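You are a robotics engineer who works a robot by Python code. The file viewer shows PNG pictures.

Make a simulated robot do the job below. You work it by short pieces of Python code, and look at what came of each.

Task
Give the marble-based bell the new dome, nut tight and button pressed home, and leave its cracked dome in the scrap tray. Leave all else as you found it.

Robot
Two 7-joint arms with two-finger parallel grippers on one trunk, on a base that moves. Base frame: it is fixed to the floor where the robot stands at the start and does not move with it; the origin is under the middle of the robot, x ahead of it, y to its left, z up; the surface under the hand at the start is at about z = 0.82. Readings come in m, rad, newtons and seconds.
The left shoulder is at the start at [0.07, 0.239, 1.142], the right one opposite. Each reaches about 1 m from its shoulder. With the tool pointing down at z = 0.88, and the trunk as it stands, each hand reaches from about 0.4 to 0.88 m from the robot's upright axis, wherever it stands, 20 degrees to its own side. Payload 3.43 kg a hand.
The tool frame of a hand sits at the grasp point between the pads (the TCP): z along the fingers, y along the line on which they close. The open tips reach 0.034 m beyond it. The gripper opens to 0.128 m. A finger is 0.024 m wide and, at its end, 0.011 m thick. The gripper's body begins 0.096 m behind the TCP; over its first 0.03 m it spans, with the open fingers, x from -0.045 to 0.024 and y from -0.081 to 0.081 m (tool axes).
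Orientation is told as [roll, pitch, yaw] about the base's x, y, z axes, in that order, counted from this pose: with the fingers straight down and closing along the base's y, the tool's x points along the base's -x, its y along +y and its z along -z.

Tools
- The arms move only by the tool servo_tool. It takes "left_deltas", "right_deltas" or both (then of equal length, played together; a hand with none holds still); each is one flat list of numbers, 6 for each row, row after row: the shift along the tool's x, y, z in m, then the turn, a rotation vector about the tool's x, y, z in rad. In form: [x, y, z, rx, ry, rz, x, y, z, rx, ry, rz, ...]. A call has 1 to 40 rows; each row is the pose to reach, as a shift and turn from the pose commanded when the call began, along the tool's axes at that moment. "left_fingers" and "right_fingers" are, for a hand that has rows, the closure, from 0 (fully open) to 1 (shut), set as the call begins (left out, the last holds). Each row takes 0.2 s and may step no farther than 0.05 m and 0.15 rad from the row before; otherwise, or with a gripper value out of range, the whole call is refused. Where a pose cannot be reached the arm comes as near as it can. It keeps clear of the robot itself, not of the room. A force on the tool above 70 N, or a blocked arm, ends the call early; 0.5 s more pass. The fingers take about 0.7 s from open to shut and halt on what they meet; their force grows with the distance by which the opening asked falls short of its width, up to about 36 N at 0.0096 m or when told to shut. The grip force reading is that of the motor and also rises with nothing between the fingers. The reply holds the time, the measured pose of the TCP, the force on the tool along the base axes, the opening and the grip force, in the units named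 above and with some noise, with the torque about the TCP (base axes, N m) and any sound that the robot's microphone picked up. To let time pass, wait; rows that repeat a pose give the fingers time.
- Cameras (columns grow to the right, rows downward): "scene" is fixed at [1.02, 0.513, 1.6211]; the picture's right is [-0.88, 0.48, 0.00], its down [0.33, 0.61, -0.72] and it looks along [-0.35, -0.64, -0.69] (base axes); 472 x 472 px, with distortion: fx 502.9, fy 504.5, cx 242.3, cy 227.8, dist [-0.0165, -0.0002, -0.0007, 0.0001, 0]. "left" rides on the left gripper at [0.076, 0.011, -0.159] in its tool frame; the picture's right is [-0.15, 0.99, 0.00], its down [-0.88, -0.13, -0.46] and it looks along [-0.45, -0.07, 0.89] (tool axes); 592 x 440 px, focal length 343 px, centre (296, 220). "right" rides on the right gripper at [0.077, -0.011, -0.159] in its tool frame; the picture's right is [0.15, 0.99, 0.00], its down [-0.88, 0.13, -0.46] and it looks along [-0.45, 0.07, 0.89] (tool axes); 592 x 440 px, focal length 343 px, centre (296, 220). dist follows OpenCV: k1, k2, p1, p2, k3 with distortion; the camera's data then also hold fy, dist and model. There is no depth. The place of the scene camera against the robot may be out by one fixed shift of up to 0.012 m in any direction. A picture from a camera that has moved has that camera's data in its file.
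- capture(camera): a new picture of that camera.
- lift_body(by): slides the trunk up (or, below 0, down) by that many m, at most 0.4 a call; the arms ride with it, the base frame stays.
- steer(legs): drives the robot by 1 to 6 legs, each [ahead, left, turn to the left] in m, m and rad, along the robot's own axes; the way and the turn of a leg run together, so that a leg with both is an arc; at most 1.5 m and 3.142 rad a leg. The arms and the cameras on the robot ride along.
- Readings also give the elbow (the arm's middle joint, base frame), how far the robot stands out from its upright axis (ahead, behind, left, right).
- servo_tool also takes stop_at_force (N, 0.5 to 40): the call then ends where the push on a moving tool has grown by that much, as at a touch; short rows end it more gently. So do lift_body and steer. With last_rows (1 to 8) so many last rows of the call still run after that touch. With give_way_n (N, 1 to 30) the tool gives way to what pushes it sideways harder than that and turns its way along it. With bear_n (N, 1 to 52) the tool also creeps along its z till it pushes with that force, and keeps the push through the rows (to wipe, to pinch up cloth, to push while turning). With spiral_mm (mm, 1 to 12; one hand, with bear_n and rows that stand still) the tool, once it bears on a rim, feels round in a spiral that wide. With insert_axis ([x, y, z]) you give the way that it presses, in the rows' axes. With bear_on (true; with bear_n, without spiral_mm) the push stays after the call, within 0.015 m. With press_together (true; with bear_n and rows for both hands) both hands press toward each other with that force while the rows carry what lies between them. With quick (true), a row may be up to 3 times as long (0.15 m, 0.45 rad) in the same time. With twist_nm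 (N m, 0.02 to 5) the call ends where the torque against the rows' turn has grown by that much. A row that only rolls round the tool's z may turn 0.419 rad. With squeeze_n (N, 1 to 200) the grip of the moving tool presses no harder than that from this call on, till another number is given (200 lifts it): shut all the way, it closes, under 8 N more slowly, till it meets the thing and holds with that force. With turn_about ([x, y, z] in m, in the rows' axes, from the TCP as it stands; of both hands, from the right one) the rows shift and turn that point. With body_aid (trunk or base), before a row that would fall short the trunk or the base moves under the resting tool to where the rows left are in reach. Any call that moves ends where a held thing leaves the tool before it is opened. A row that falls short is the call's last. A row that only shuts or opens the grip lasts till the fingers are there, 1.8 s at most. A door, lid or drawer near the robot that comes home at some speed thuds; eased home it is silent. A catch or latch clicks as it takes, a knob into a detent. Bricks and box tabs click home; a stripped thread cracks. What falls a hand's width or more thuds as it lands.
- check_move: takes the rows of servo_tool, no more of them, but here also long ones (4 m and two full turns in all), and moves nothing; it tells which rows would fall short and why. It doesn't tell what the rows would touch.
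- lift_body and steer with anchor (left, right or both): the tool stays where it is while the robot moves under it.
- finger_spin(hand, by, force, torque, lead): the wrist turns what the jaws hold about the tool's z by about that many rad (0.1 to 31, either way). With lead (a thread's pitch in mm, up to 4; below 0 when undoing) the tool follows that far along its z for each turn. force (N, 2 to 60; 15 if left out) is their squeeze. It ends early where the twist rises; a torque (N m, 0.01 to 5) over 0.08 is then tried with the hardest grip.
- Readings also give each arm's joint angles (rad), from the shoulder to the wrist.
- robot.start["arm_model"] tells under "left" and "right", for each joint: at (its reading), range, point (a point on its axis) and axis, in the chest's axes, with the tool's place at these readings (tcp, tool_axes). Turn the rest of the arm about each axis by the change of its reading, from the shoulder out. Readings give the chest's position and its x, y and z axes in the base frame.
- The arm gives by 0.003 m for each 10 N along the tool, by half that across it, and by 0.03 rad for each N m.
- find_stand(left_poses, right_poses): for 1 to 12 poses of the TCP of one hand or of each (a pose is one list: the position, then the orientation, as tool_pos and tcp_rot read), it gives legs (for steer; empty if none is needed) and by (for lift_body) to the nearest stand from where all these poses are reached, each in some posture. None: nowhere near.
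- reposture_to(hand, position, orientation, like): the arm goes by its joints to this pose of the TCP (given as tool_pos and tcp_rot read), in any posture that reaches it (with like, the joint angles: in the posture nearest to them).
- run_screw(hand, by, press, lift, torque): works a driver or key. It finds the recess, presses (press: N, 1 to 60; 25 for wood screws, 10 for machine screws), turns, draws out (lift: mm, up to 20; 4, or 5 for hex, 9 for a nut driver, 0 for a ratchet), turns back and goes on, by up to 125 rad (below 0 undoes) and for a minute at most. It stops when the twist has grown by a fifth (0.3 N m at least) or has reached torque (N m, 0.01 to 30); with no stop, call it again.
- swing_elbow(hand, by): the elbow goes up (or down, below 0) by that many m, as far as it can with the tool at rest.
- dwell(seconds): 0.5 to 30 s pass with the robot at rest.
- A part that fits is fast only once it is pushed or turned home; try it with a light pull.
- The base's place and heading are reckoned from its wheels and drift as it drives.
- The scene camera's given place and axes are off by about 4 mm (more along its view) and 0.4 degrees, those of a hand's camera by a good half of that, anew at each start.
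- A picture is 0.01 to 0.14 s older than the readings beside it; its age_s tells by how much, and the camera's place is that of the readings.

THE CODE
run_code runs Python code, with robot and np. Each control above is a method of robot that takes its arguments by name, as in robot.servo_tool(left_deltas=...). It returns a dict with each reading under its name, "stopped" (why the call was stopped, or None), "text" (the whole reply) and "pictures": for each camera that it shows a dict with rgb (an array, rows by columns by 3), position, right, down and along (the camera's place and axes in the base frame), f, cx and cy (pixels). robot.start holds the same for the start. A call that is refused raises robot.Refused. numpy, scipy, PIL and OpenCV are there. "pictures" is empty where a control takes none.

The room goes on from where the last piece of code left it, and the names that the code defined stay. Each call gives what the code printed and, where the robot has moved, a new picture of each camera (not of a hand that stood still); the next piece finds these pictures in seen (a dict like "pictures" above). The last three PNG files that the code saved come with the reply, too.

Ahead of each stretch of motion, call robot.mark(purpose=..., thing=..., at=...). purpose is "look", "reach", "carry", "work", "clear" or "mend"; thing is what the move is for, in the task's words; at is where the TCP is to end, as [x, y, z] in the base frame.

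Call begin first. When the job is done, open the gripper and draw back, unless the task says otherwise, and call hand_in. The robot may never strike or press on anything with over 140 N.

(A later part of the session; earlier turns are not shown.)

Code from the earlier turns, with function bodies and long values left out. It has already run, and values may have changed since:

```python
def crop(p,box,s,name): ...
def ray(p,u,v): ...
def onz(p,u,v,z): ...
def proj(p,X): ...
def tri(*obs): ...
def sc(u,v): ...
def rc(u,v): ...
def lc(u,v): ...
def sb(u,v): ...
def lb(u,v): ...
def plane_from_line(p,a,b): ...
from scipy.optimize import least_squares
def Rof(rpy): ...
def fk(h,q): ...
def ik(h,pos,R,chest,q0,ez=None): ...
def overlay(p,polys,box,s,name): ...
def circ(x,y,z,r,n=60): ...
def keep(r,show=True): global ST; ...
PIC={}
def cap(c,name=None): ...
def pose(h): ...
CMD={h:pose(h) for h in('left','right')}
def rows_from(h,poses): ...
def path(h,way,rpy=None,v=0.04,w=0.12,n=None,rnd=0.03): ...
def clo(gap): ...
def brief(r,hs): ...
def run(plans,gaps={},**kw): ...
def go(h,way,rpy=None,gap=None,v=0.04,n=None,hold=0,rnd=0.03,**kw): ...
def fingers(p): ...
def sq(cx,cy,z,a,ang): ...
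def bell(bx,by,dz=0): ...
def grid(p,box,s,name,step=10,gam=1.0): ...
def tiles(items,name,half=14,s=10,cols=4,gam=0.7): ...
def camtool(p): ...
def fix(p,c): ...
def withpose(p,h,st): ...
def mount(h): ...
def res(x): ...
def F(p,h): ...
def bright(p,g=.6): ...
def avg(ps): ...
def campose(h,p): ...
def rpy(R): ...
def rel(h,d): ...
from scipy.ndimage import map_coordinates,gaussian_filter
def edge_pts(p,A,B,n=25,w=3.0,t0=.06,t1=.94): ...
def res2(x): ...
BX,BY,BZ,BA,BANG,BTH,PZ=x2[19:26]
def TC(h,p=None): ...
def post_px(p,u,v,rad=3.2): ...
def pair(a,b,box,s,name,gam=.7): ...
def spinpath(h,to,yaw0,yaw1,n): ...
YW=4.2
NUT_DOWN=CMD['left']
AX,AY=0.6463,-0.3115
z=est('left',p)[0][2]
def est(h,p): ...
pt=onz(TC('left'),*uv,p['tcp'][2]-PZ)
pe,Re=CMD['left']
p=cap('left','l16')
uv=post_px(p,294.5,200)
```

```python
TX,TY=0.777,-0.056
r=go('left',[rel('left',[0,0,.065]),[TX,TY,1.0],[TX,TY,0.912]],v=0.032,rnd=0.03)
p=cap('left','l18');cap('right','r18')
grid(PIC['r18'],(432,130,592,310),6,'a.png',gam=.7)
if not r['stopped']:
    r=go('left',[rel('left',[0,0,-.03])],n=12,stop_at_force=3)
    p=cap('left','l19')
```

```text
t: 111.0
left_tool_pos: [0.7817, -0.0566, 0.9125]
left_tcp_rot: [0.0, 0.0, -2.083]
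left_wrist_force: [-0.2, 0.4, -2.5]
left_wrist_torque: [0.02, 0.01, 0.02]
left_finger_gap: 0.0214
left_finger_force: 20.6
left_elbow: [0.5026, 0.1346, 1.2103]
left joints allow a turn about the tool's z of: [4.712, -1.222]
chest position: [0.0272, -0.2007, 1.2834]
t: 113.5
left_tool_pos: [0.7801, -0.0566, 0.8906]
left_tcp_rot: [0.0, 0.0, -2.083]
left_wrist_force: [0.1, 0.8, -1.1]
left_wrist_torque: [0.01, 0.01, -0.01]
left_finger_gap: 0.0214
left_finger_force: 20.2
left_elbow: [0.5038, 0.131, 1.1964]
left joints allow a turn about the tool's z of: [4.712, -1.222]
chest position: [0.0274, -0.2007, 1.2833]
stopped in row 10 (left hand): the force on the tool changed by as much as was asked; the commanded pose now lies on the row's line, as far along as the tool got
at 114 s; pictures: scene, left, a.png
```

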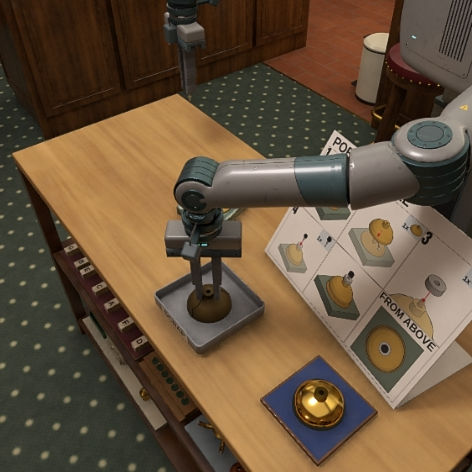

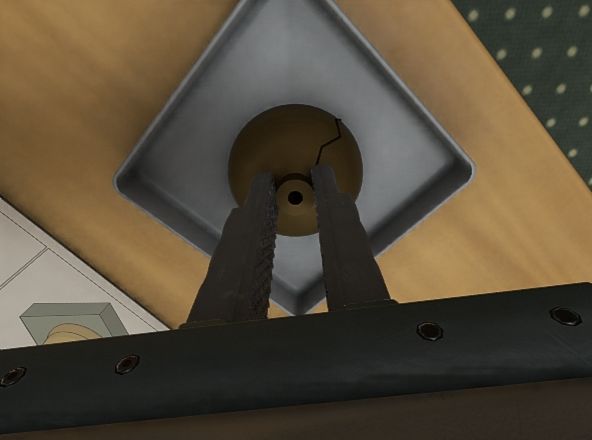

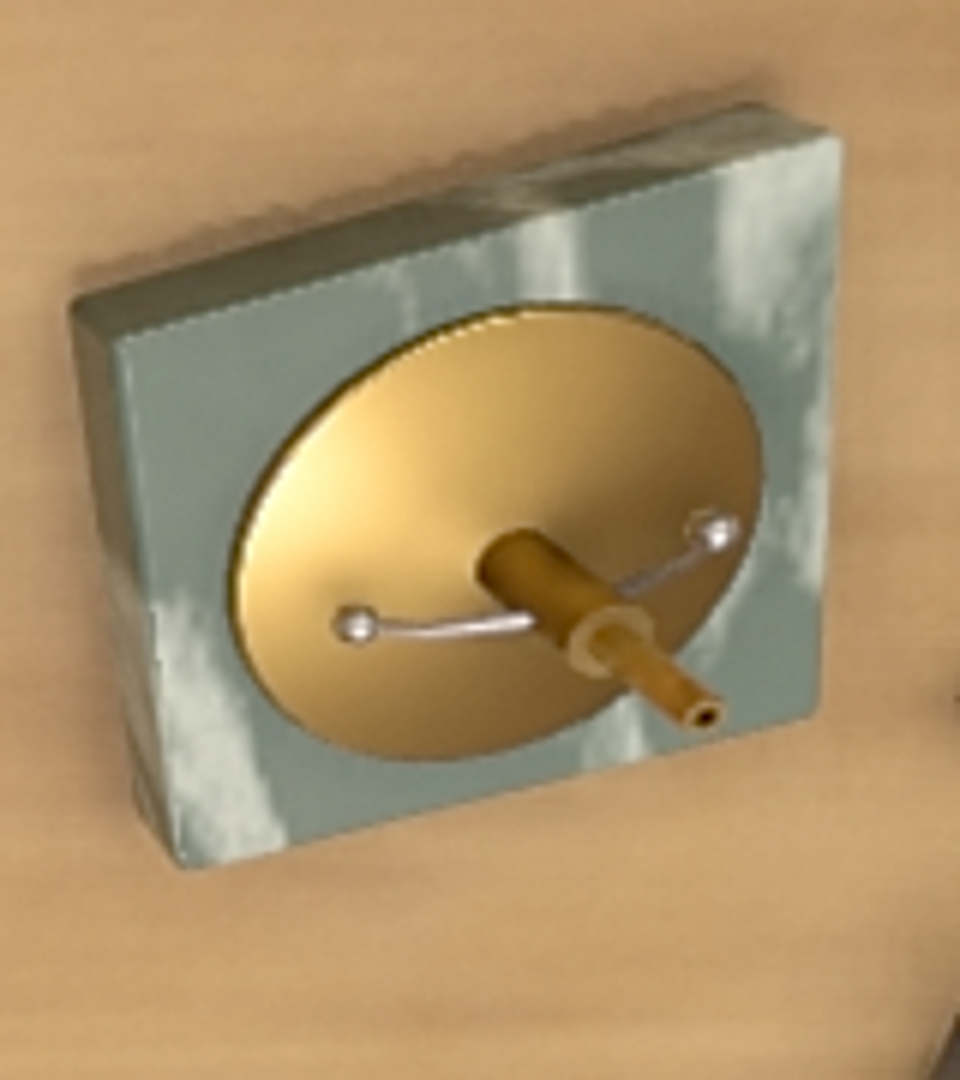

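```python
s=cap('scene','s4')
uv=post_px(s,208,289.5,2.5);a=onz(s,*uv,.8696);print(uv,a)
uv2=post_px(s,321,391.5,2.5);b=onz(s,*uv2,.873);print(uv2,b)
pe,Re=est('left',PIC['l19']);hole=pe+Re@onz(TC('left'),295,197,.021);print(hole)
ND=b+(hole-a);print(ND)
robot.mark(purpose="clear",thing="the cracked dome",at=[0.78,-0.057,0.94])
r=run({'left':[CMD['left']]},{'left':0.045})
robot.mark(purpose="reach",thing="the new dome",at=[float(ND[0]),float(ND[1]),0.896])
if np.linalg.norm(ND[:2]-[.713,.218])<.012:
    r=go('left',[rel('left',[0,0,.065]),[ND[0],ND[1],0.96],[ND[0],ND[1],0.918]],[0,0,YW],v=0.036,rnd=0.04)
    p=cap('left','l20');z=p['tcp'][2]
    overlay(bright(TC('left',p),.7),[circ(.0004,.0003,z-.873,.0108),circ(.0004,.0003,z-.8605,.0108)],(216,90,376,250),6,'b.png')
```

```text
(np.float64(207.76832558656818), np.float64(291.0284361844299)) [ 0.7854 -0.0592  0.8696]
(np.float64(321.02500667358123), np.float64(391.98141526390475)) [0.7161 0.2183 0.873 ]
[ 0.7805 -0.0569  0.8696]
[0.7113 0.2206 0.873 ]
t: 114.1
left_tool_pos: [0.7797, -0.0565, 0.8908]
left_tcp_rot: [-0.002, 0.0, -2.083]
left_wrist_force: [-0.8, -0.1, 0.3]
left_mean force: [0.05, 0.11, -0.29]
left_wrist_torque: [0.0, -0.01, 0.01]
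left_finger_gap: 0.0457
left_finger_force: 0.1
left_elbow: [0.4999, 0.1298, 1.1971]
left joints allow a turn about the tool's z of: [4.712, -1.222]
chest position: [0.027, -0.2008, 1.2834]
t: 118.0
left_tool_pos: [0.7135, 0.2216, 0.9181]
left_tcp_rot: [-0.002, -0.001, -2.083]
left_wrist_force: [0.3, -0.5, -0.5]
left_wrist_torque: [0.01, 0.03, 0.0]
left_finger_gap: 0.0457
left_finger_force: 0.0
left_elbow: [0.396, 0.3335, 1.2173]
left joints allow a turn about the tool's z of: [4.363, -1.396]
chest position: [0.0259, -0.2003, 1.2833]
at 118 s; pictures: scene, left, b.png
```

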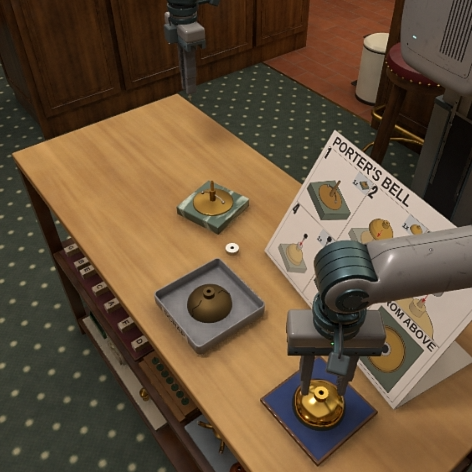

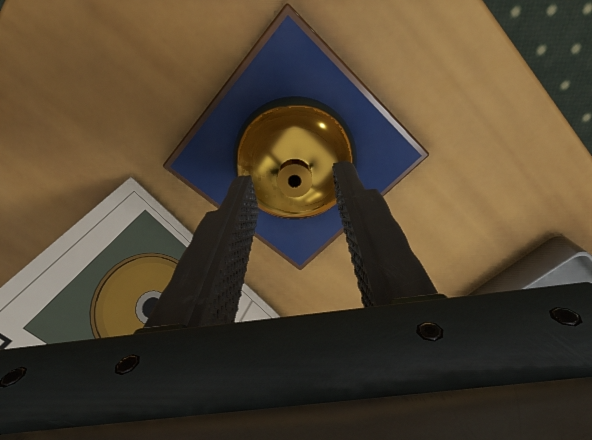

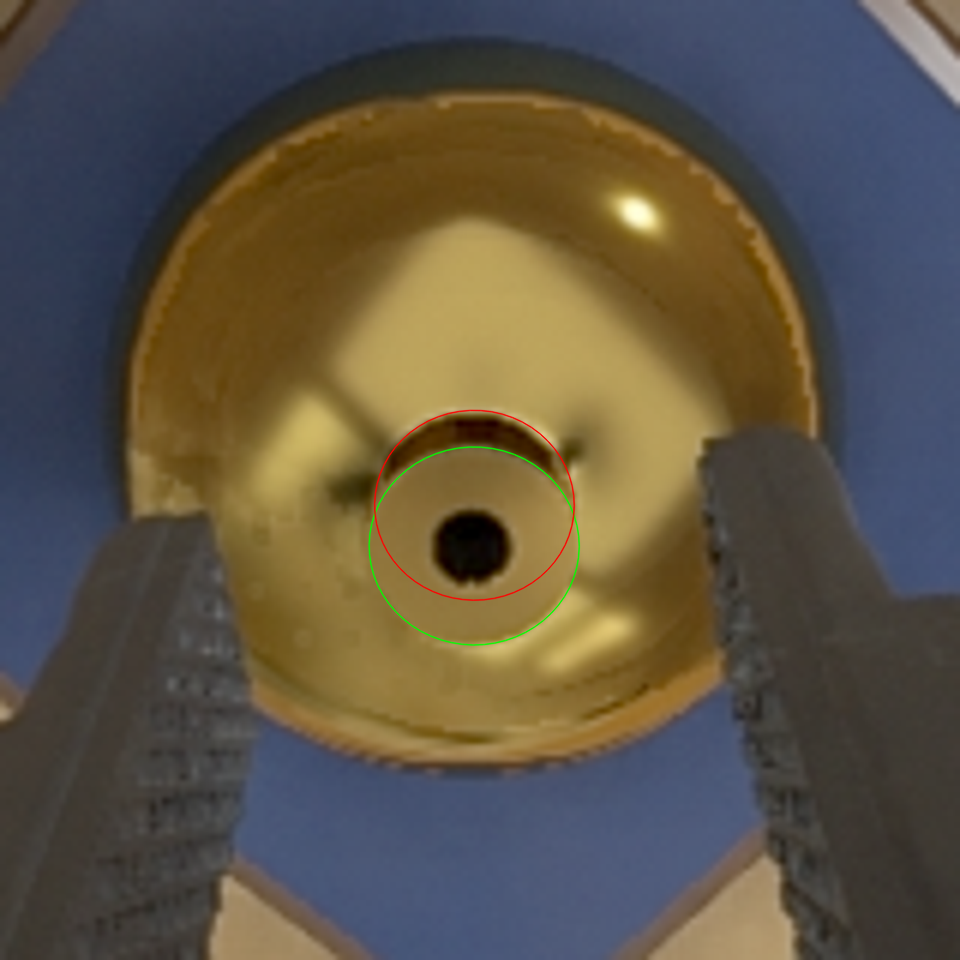

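```python
CMD['left']=est('left',PIC['l20'])
r=go('left',[rel('left',[0,0,-.0215])],gap=0.034,n=3)
r=run({'left':[CMD['left']]},{'left':0},squeeze_n=25)
p=cap('left','l21')
pair(PIC['l19'],p,(216,90,376,250),4.5,'a.png')
uv=post_px(p,295,196,8);print(uv,onz(TC('left'),*uv,.022));uv=post_px(PIC['l19'],295,196,8);print(uv,onz(TC('left'),*uv,.021))
```

```text
t: 119.2
left_tool_pos: [0.7124, 0.2217, 0.8949]
left_tcp_rot: [-0.004, -0.001, -2.083]
left_wrist_force: [0.2, 0.3, 0.0]
left_wrist_torque: [-0.02, 0.03, 0.02]
left_finger_gap: 0.0349
left_finger_force: 0.2
left_elbow: [0.3952, 0.3322, 1.2123]
left joints allow a turn about the tool's z of: [4.363, -1.396]
chest position: [0.0254, -0.1998, 1.2844]
t: 120.3
left_tool_pos: [0.7125, 0.2217, 0.8949]
left_tcp_rot: [-0.004, -0.001, -2.083]
left_wrist_force: [0.8, 0.6, 0.1]
left_mean force: [0.17, 0.23, 0.26]
left_wrist_torque: [-0.03, -0.05, 0.0]
left_finger_gap: 0.0213
left_finger_force: 21.4
left_elbow: [0.3952, 0.3322, 1.2123]
left joints allow a turn about the tool's z of: [4.363, -1.396]
chest position: [0.0255, -0.1997, 1.2844]
(np.float64(294.3983832220731), np.float64(194.42263334732442)) [0.0011 0.0004 0.022 ]
(np.float64(295.08578095477526), np.float64(197.23719135168116)) [-0.0002  0.0006  0.021 ]
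at 120 s; pictures: scene, left, a.png
```

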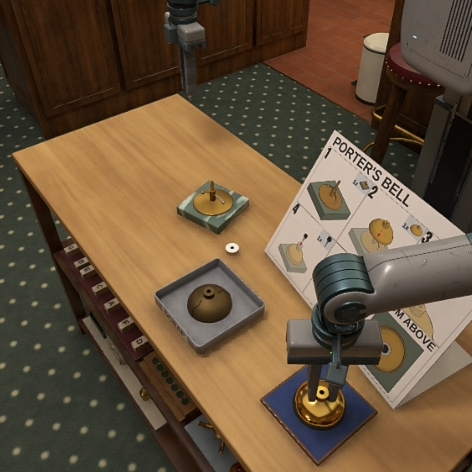

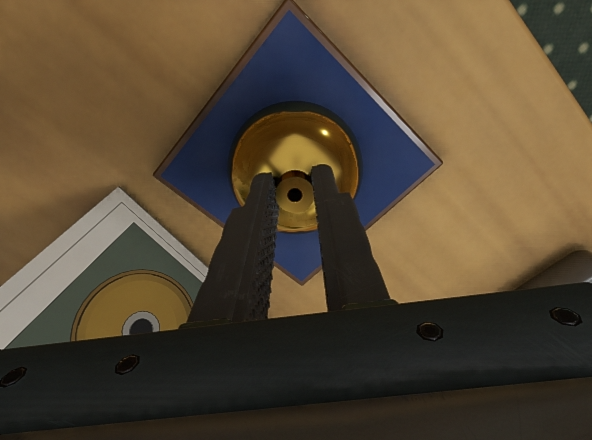

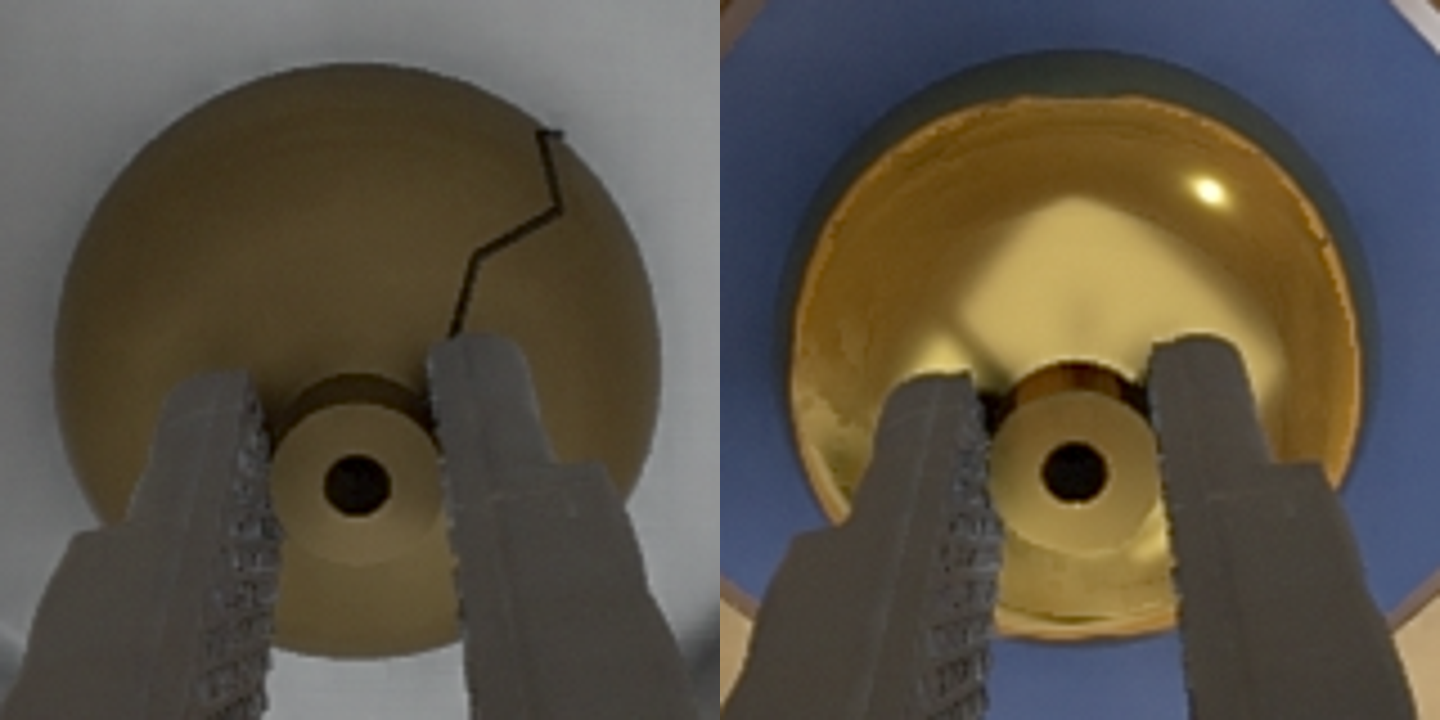

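```python
CMD['left']=est('left',PIC['l21'])
pe,Re=est('left',PIC['l16']);pt=onz(TC('left'),*post_px(PIC['l16'],293.7,204.6),pe[2]-PZ);POSTW=pe+Re@pt;print(pt,POSTW)
pe,Re=est('left',PIC['l15']);pt=onz(TC('left'),296.45,194.2,pe[2]-PZ);print(pt,pe+Re@pt);POSTW=(POSTW+pe+Re@pt)/2
tg=POSTW-Rof([0,0,YW])@np.array([.0011,.0004,0]);print(tg)
robot.mark(purpose="carry",thing="the new dome",at=[float(tg[0]),float(tg[1]),0.922])
r=go('left',[rel('left',[0,0,.115]),[tg[0],tg[1],1.02],[tg[0],tg[1],0.957]],[0,0,YW],v=0.038,rnd=0.035)
p=cap('left','l22');cap('right','r19')
pair(PIC['l17'],p,(180,20,420,260),3,'a.png')
pair(PIC['r17'],PIC['r19'],(472,170,592,310),6,'b.png')
```

```text
[-0.0006 -0.0002  0.0123] [ 0.6477 -0.3106  0.9089]
[0.003  0.0018 0.0174] [ 0.6455 -0.3112  0.9089]
[ 0.6457 -0.3117  0.9089]
t: 126.1
left_tool_pos: [0.6453, -0.3116, 0.956]
left_tcp_rot: [0.002, 0.001, -2.083]
left_wrist_force: [-1.1, -0.2, -1.3]
left_wrist_torque: [0.0, -0.05, 0.04]
left_finger_gap: 0.0213
left_finger_force: 21.8
left_elbow: [0.5142, 0.0012, 1.2246]
left joints allow a turn about the tool's z of: [5.236, -0.698]
chest position: [0.026, -0.2029, 1.2822]
at 126 s; pictures: scene, left, a.png, b.png
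```

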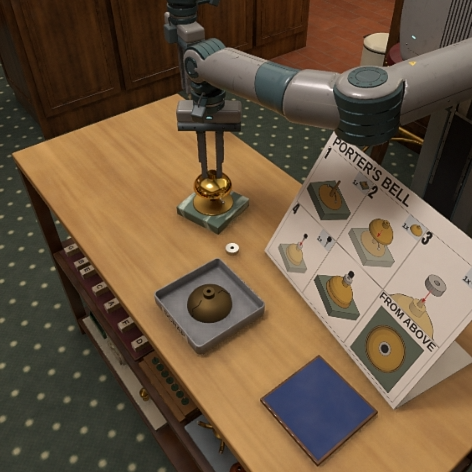

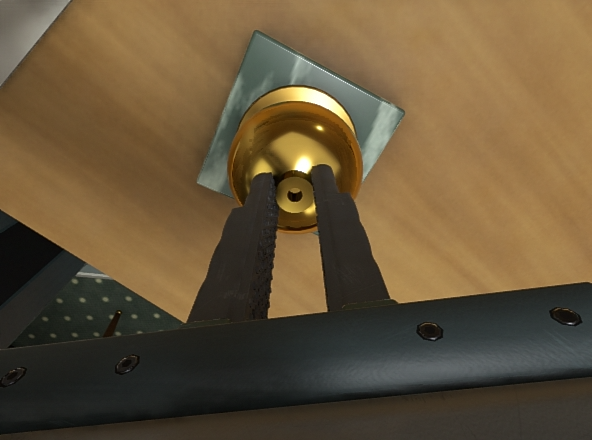

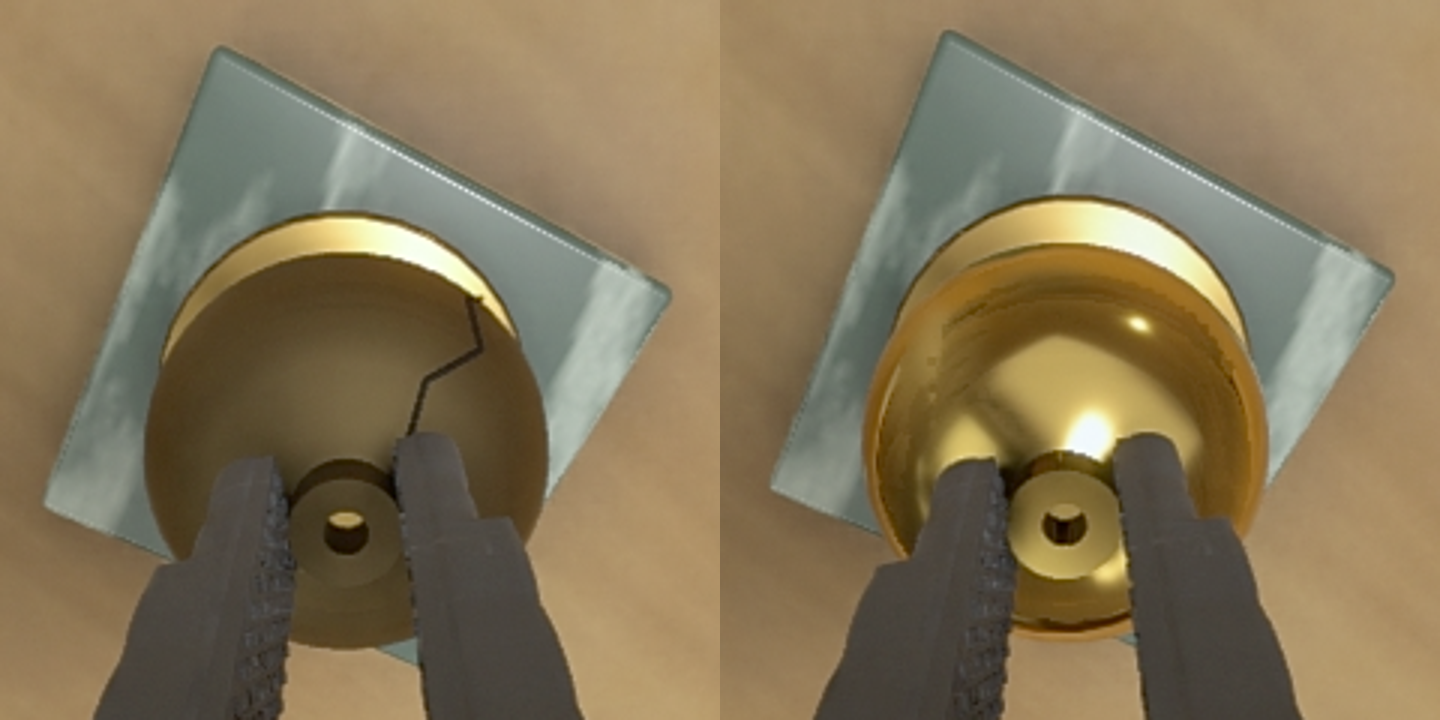

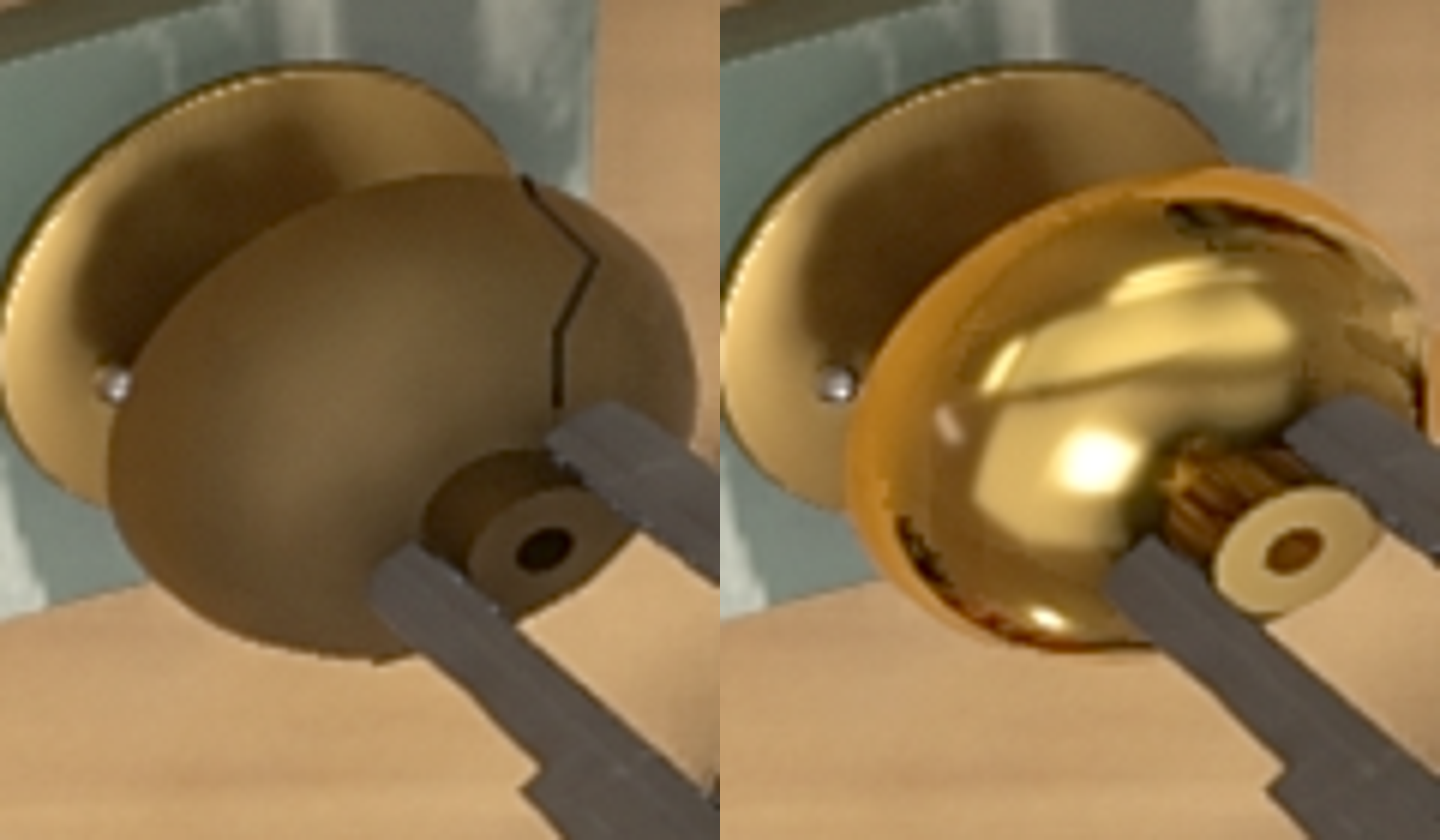

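```python
def worldcam(h,p):
    m=TC(h);pe,Re=est(h,p)
    return dict(position=pe+Re@m['position'],right=Re@m['right'],down=Re@m['down'],along=Re@m['along'],f=343.,cx=m['cx'],cy=m['cy'],rgb=p['rgb'])
def marble(h,p,show=None,z=None):
    c=worldcam(h,p);x=np.array([.646,-.311,BZ,BANG])
    for w in(6,3,2):
        uv=proj(c,sq(x[0],x[1],x[2],BA,x[3]));E=[]
        im=p['rgb'].astype(float);ch=(im[...,0]-im[...,1])/(im[...,0]+im[...,1]+20)
        for i in range(4):
            e=edge_pts(p,uv[i],uv[i+1],n=40,w=w,t0=.03,t1=.97)
            d=uv[i+1]-uv[i];d/=np.linalg.norm(d);nn=np.array([-d[1],d[0]])
            if nn@(uv[i]-uv[:4].mean(0))<0: nn=-nn
            o=map_coordinates(ch,(e+3*nn)[:,::-1].T,order=1);ii=map_coordinates(ch,(e-3*nn)[:,::-1].T,order=1)
            E.append(e[(o>.09)&(ii<.005)])
        def f(x):
            uv=proj(c,sq(x[0],x[1],x[2],BA,x[3]));r=[]
            for i in range(4):
                d=uv[i+1]-uv[i];d/=np.linalg.norm(d);r+=list((E[i]-uv[i])@[-d[1],d[0]])
            return r
        s=least_squares(f,x,loss='soft_l1',f_scale=.3,x_scale=1e-3);x=s.x
    if show: overlay(c,[sq(x[0],x[1],x[2],BA,x[3])],(170,15,430,270),4,show)
    pe,Re=est(h,p);W=np.array([x[0],x[1],x[2]+.065])
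    return W,Re.T@(W-pe),round(x[3],4),[len(e) for e in E],round(float(np.std(s.fun)),2)
for k in('l15','l16','l17','l22'): print(k,marble('left',PIC[k]))
p=cap('left');print(marble('left',p,'a.png'))
def circfit(p,c,cx,cy,z,r,w=2.5,angs=None,free_r=True):
    g=gaussian_filter(p['rgb'].astype(float),(.5,.5,0));x=np.array([cx,cy,r])
    A=np.linspace(0,2*np.pi,48,endpoint=False) if angs is None else angs
    for it in range(3):
        X=np.c_[x[0]+x[2]*np.cos(A),x[1]+x[2]*np.sin(A),np.full(len(A),z)];uv=proj(c,X);c0=proj(c,[x[0],x[1],z])[0];pts=[]
        ss=np.arange(-w,w+.01,.1)
        for q in uv:
            n=(q-c0)/np.linalg.norm(q-c0)
            pr=np.array([map_coordinates(g[...,k],[q[1]+ss*n[1],q[0]+ss*n[0]],order=1) for k in range(3)])
            gr=np.linalg.norm(np.gradient(gaussian_filter(pr,(0,4)),axis=1),axis=0)
            pts.append(onz(c,*(q+n*ss[np.argmax(gr)]),z)[:2])
        pts=np.array(pts)
        s=least_squares(lambda y:np.linalg.norm(pts-y[:2],axis=1)-y[2],x,loss='cauchy',f_scale=.0002,x_scale=1e-3);x=s.x
    return x
for k in('l21','l22'): print(k,circfit(PIC[k],TC('left'),.001,.0004,.022,.0041),circfit(PIC[k],TC('left'),.001,.0004,.022,.0108))
for k in('l17','l19'): print(k,circfit(PIC[k],TC('left'),0,.0004,.021,.0041),circfit(PIC[k],TC('left'),0,.0004,.021,.0108))
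print(circfit(PIC['l16'],TC('left'),-.0006,-.0002,.0123,.0035,w=1.5))
```

```text
l15 (array([ 0.6457, -0.3107,  0.9101]), array([0.0035, 0.0018, 0.0162]), np.float64(0.4544), [40, 27, 25, 30], 0.39)
l16 (array([ 0.6474, -0.3108,  0.9087]), array([-0.0008, -0.0003,  0.0125]), np.float64(0.4536), [40, 25, 26, 29], 0.36)
l17 (array([ 0.6465, -0.3111,  0.9098]), array([-0.0007, -0.0006,  0.0418]), np.float64(0.4532), [40, 15, 20, 32], 0.33)
l22 (array([ 0.6479, -0.3104,  0.91  ]), array([0.0023, 0.0016, 0.046 ]), np.float64(0.4534), [40, 11, 21, 33], 0.28)
(array([ 0.6479, -0.3104,  0.91  ]), array([0.0023, 0.0016, 0.046 ]), np.float64(0.4532), [40, 11, 21, 32], 0.28)
l21 [0.0009 0.0003 0.0041] [0.0008 0.0003 0.011 ]
l22 [0.001  0.0004 0.0042] [0.0008 0.0003 0.0109]
l17 [-0.0004  0.0005  0.0042] [-0.0004  0.0003  0.0109]
l19 [-0.0004  0.0004  0.0042] [-0.0004  0.0004  0.0108]
[-0.0006 -0.0002  0.0032]
at 126 s; pictures: a.png
```

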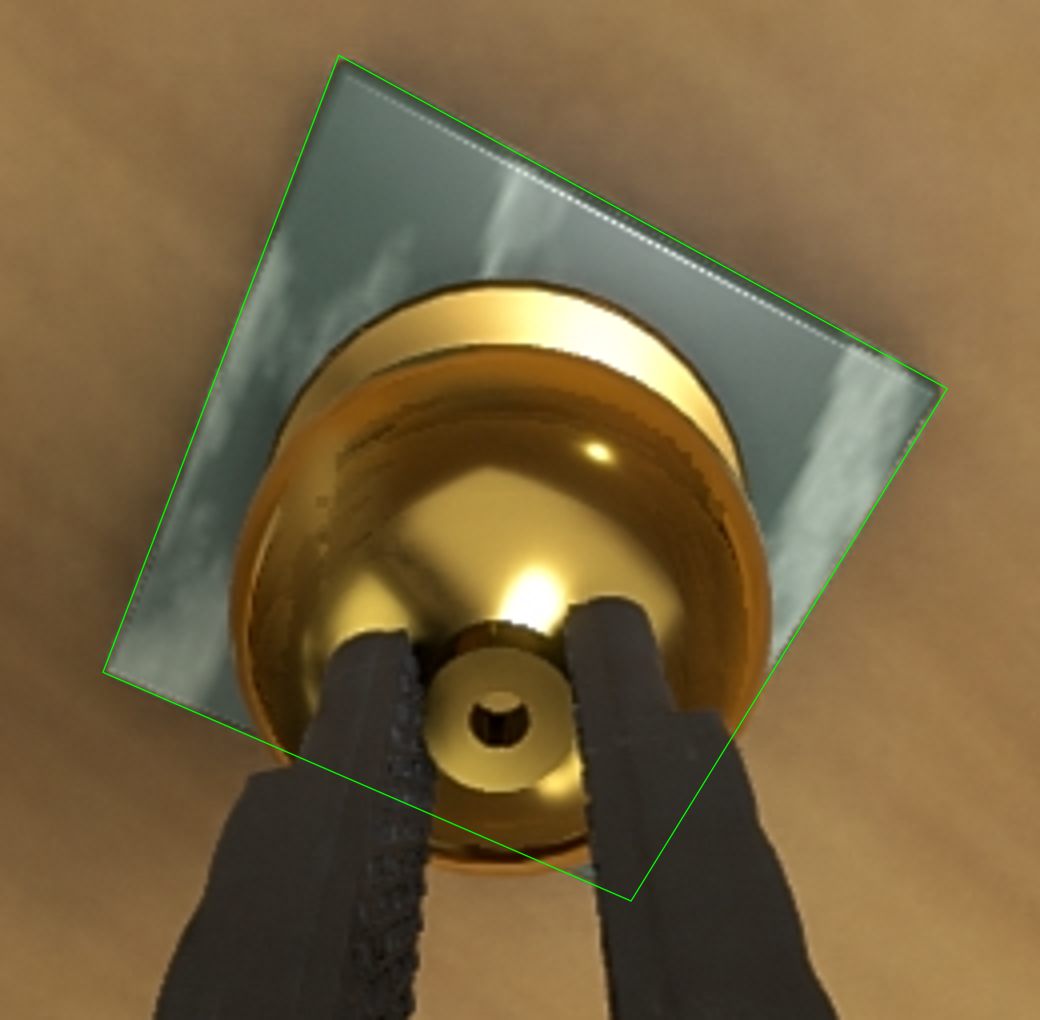

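```python
def trel(h,d): return CMD[h][0]+CMD[h][1]@np.array(d,float)
r=go('left',[trel('left',[.0013,.0013,.006])],n=2)
p=cap('left','l23');m=marble('left',p);print(m)
```

```text
t: 127.1
left_tool_pos: [0.6471, -0.31, 0.953]
left_tcp_rot: [0.002, 0.001, -2.083]
left_wrist_force: [0.2, 0.7, -1.1]
left_wrist_torque: [-0.02, -0.03, -0.01]
left_finger_gap: 0.0213
left_finger_force: 21.3
left_elbow: [0.5132, 0.0063, 1.2204]
left joints allow a turn about the tool's z of: [5.236, -0.698]
chest position: [0.0259, -0.2029, 1.2822]
(array([ 0.6471, -0.3098,  0.9117]), array([ 0.0001, -0.0002,  0.0413]), np.float64(0.4529), [40, 15, 21, 34], 0.31)
at 127 s; pictures: scene, left
```

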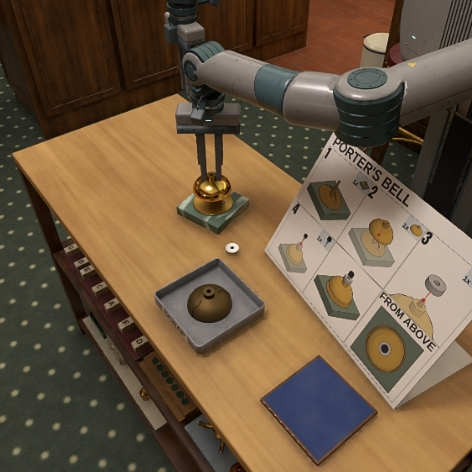

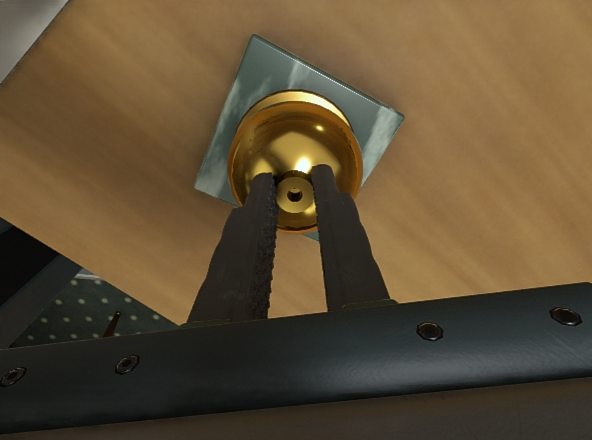

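```python
a=trel('left',[-.0005,-.0003,.002]);b=a+np.array([0,0,-.032])
ps=[(a+(b-a)*k/10,CMD['left'][1]) for k in range(11)]
r=run({'left':ps},stop_at_force=5)
p=cap('left','l24');m=marble('left',p);print(m);cap('right','r20')
pair(PIC['l16'],p,(216,70,376,250),4.5,'a.png')
pair(PIC['r16'],PIC['r20'],(462,160,592,300),5.5,'b.png')
```

```text
t: 130.1
left_tool_pos: [0.6458, -0.3098, 0.9226]
left_tcp_rot: [0.002, 0.001, -2.083]
left_wrist_force: [0.4, 0.4, -0.3]
left_wrist_torque: [0.01, 0.0, 0.02]
left_finger_gap: 0.0211
left_finger_force: 21.2
left_elbow: [0.51, 0.0007, 1.2019]
left joints allow a turn about the tool's z of: [5.236, -0.698]
chest position: [0.0259, -0.2028, 1.2821]
stopped in row 11 (left hand): the force on the tool changed by as much as was asked; the commanded pose now lies on the row's line, as far along as the tool got
(array([ 0.6463, -0.3092,  0.9101]), array([0.0007, 0.0001, 0.0125]), np.float64(0.4536), [40, 24, 27, 35], 0.35)
at 130 s; pictures: scene, left, a.png, b.png
```

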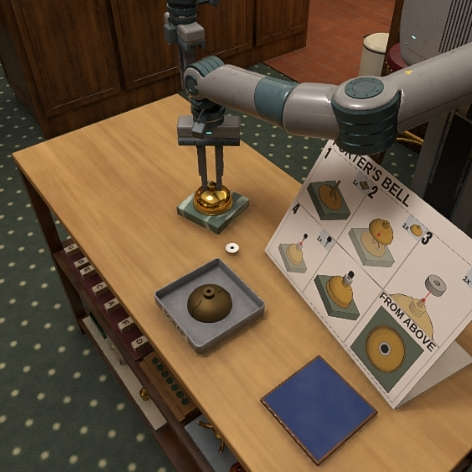

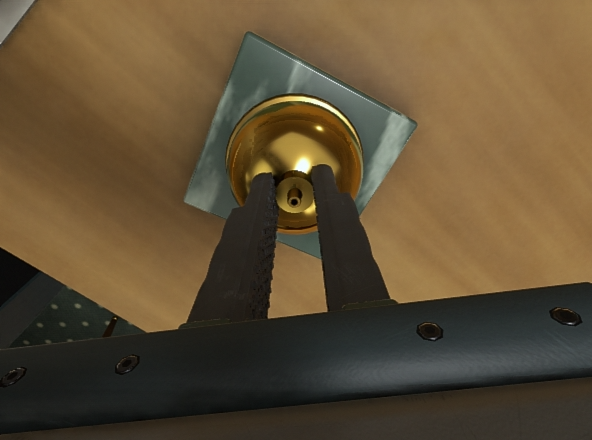

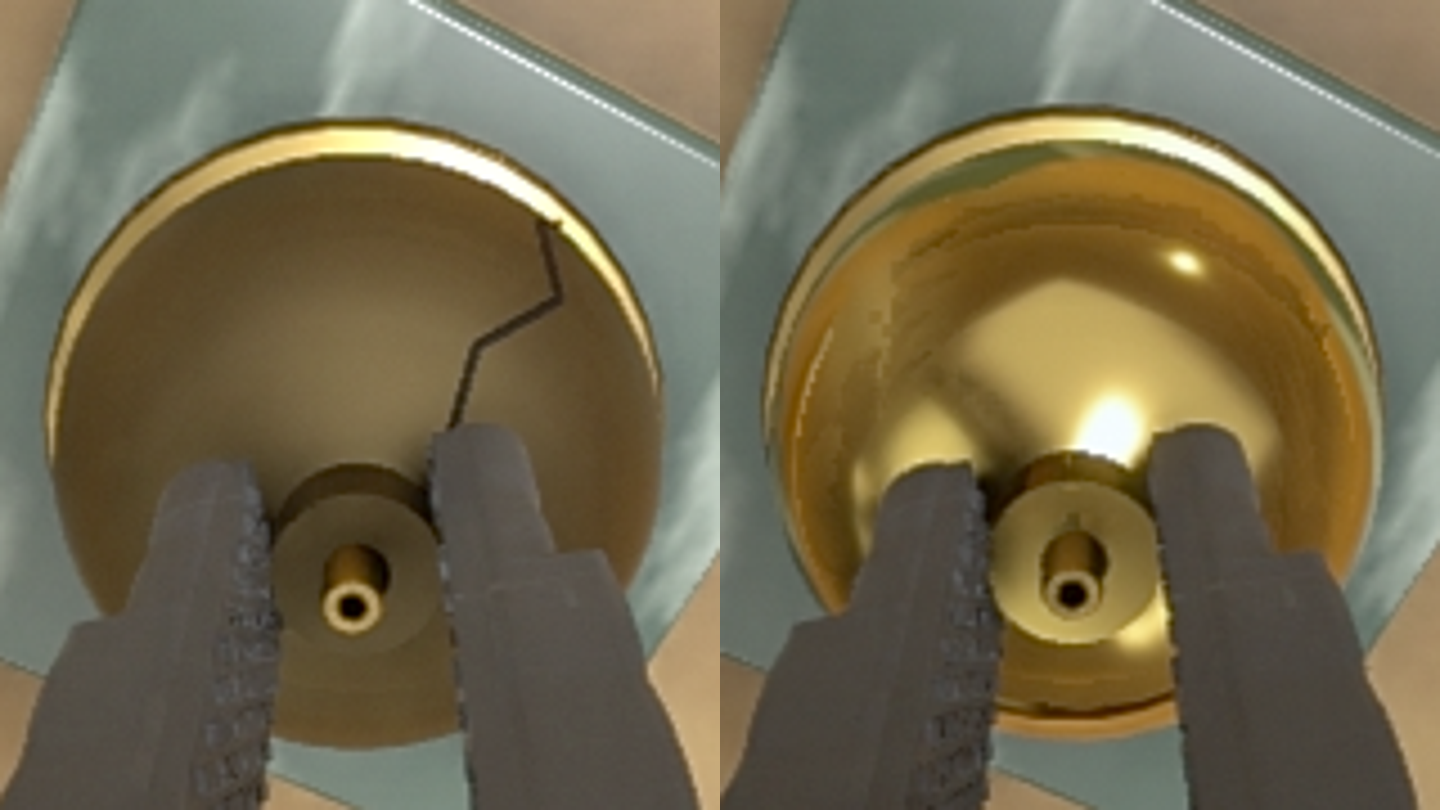

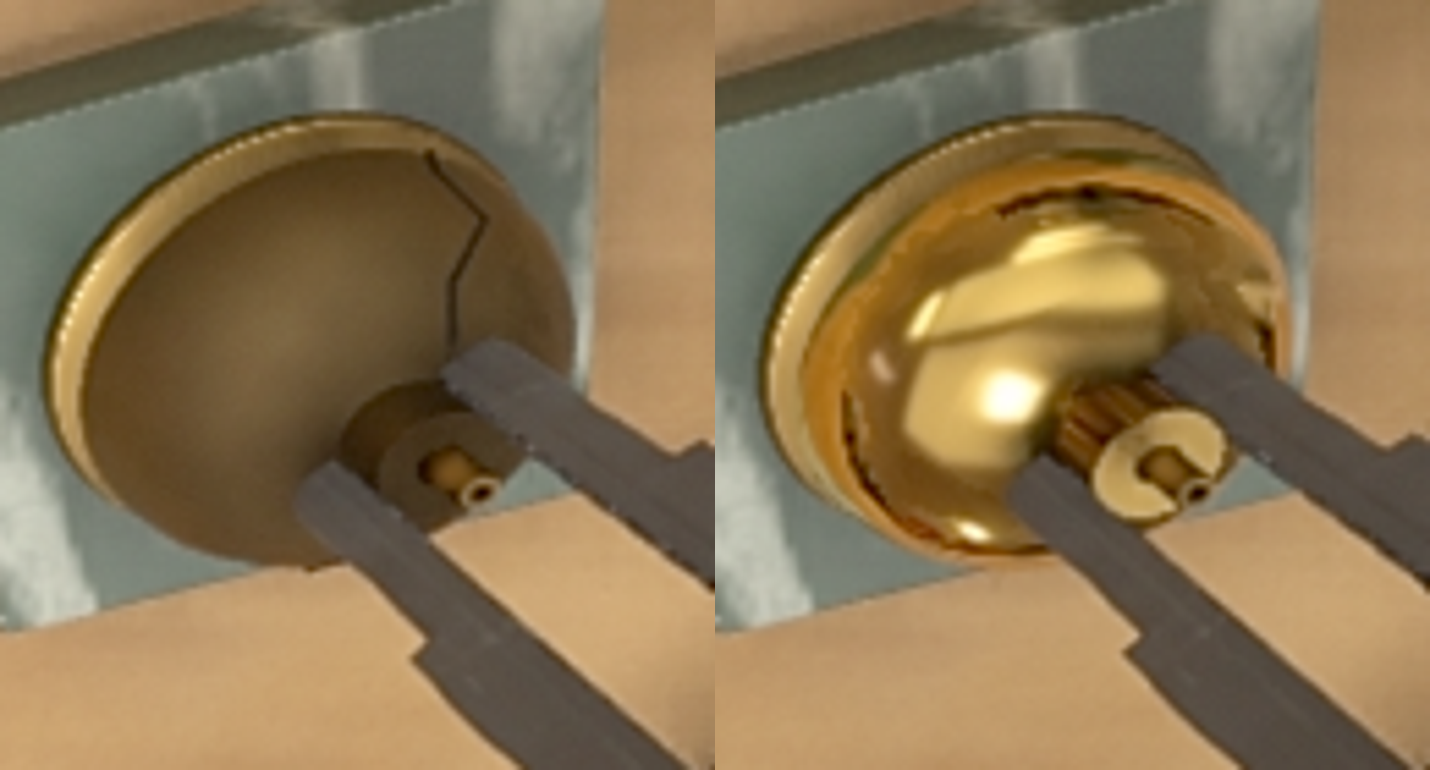

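```python
robot.mark(purpose="clear",thing="the new dome",at=[0.646,-0.31,0.97])
r=run({'left':[CMD['left']]},{'left':0.043})
robot.mark(purpose="reach",thing="the bell's nut",at=[0.6694,-0.1685,0.8595])
r=go('left',[rel('left',[0,0,.052]),[0.6694,-0.1685,0.968],[0.6694,-0.1685,0.867]],[0,0,YW],v=0.032,rnd=0.04)
p=cap('left','l25');cap('right','r21');z=p['tcp'][2]-(0.8587-.025)
c=circfit(p,TC('left'),*onz(TC('left'),*post_px(p,294,188,9),z)[:2],z,.004);print(c)
overlay(bright(TC('left',p),.7),[circ(c[0],c[1],z,.0143),circ(c[0],c[1],z,.004)],(246,140,346,230),9,'b.png')
pair(PIC['r14'],PIC['r21'],(462,160,592,300),5.5,'a.png')
```

```text
t: 130.8
left_tool_pos: [0.6449, -0.3098, 0.9229]
left_tcp_rot: [0.0, 0.003, -2.083]
left_wrist_force: [-0.4, -0.3, 0.0]
left_mean force: [0.03, -0.14, 0.1]
left_wrist_torque: [0.0, 0.04, -0.01]
left_finger_gap: 0.0433
left_finger_force: 0.0
left_elbow: [0.5143, 0.0006, 1.2044]
left joints allow a turn about the tool's z of: [5.236, -0.698]
chest position: [0.0258, -0.2029, 1.2822]
t: 133.3
left_tool_pos: [0.6692, -0.1705, 0.8669]
left_tcp_rot: [0.0, 0.003, -2.083]
left_wrist_force: [0.5, 0.2, 0.5]
left_wrist_torque: [0.0, -0.01, -0.04]
left_finger_gap: 0.0433
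left_finger_force: 0.1
left_elbow: [0.4985, 0.1173, 1.1766]
left joints allow a turn about the tool's z of: [5.061, -0.873]
chest position: [0.0244, -0.2031, 1.2813]
[0.0026 0.0002 0.0042]
at 133 s; pictures: scene, left, b.png, a.png
```

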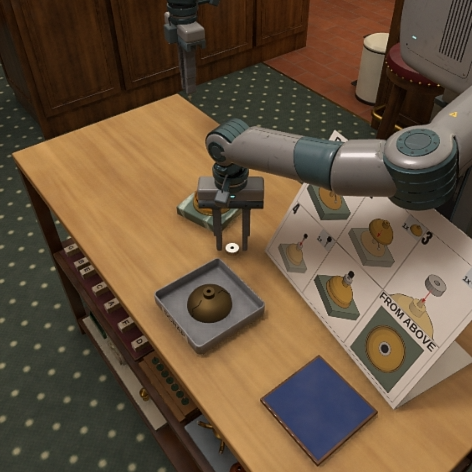

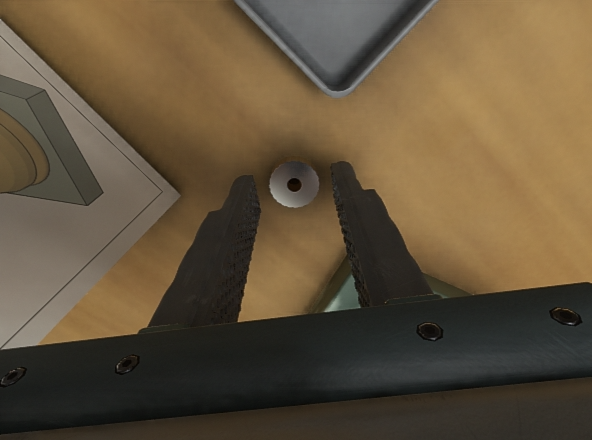

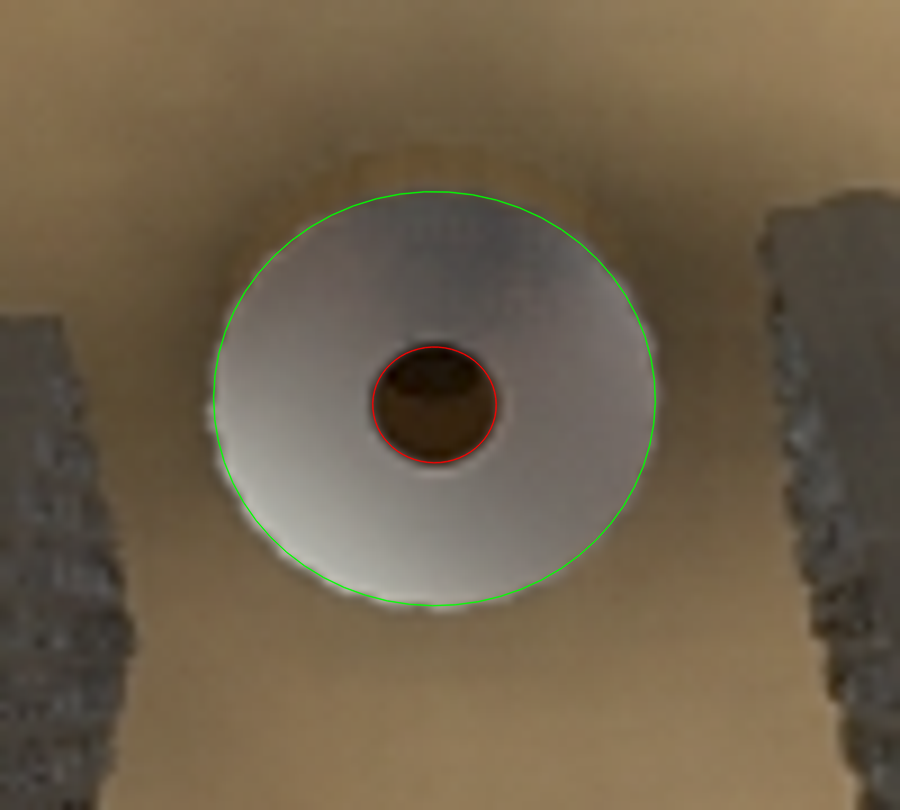

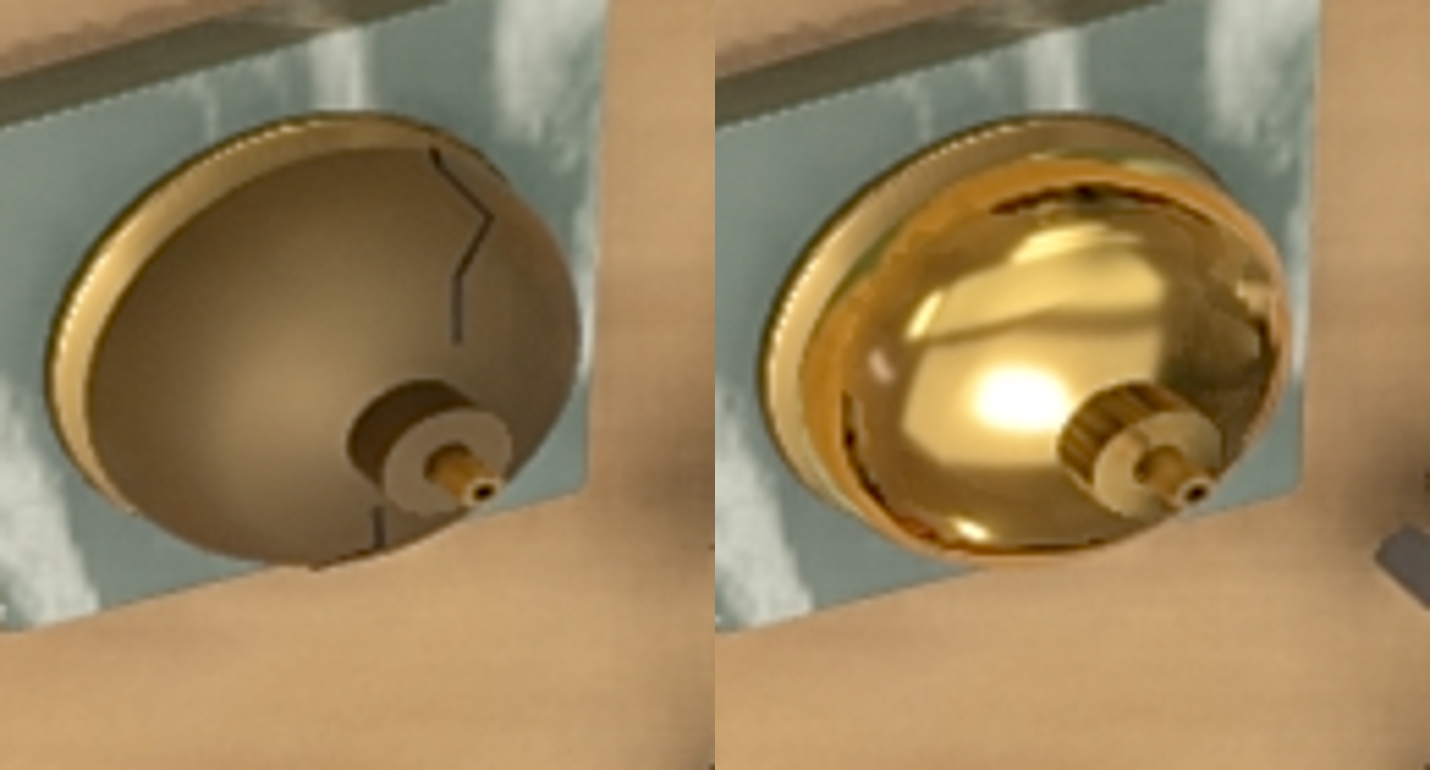

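```python
print('was',circfit(PIC['l14'],TC('left'),.0005,0,.025,.004))
r=go('left',[trel('left',[.0018,0,.0072])],gap=0.036,n=2)
p=cap('left','l26');z=p['tcp'][2]-(0.8587-.025)
c=circfit(p,TC('left'),*onz(TC('left'),*post_px(p,294,192,9),z)[:2],z,.004);print(c,z)
dx=c[0]-.0004
r=go('left',[trel('left',[dx*.8 if abs(dx)>.0005 else 0,0,0])],gap=0,n=1,hold=4,squeeze_n=20)
p=cap('left','l27');z=p['tcp'][2]-(0.8587-.025)
c=circfit(p,TC('left'),*onz(TC('left'),*post_px(p,294,192,9),z)[:2],z,.004);print(c,z)
pair(PIC['l14'],p,(246,140,346,230),7,'a.png')
```

```text
was [0.0008 0.0001 0.0042]
t: 134.1
left_tool_pos: [0.6703, -0.1692, 0.8602]
left_tcp_rot: [-0.002, 0.004, -2.084]
left_wrist_force: [0.9, 0.5, -0.1]
left_wrist_torque: [-0.02, -0.01, -0.01]
left_finger_gap: 0.0362
left_finger_force: 0.1
left_elbow: [0.499, 0.1168, 1.1718]
left joints allow a turn about the tool's z of: [5.061, -0.873]
chest position: [0.0244, -0.2031, 1.2813]
[ 0.0012 -0.0004  0.0042] 0.026499999999999968
t: 135.7
left_tool_pos: [0.6712, -0.1673, 0.8602]
left_tcp_rot: [0.002, 0.003, -2.083]
left_wrist_force: [-0.1, 0.8, 0.6]
left_mean force: [0.38, -0.06, 0.32]
left_wrist_torque: [-0.01, -0.05, -0.01]
left_finger_gap: 0.0272
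left_finger_force: 18.6
left_elbow: [0.4964, 0.1183, 1.1715]
left joints allow a turn about the tool's z of: [5.061, -0.873]
chest position: [0.0244, -0.2031, 1.2813]
[0.0004 0.0002 0.0042] 0.026499999999999968
at 136 s; pictures: scene, left, a.png
```

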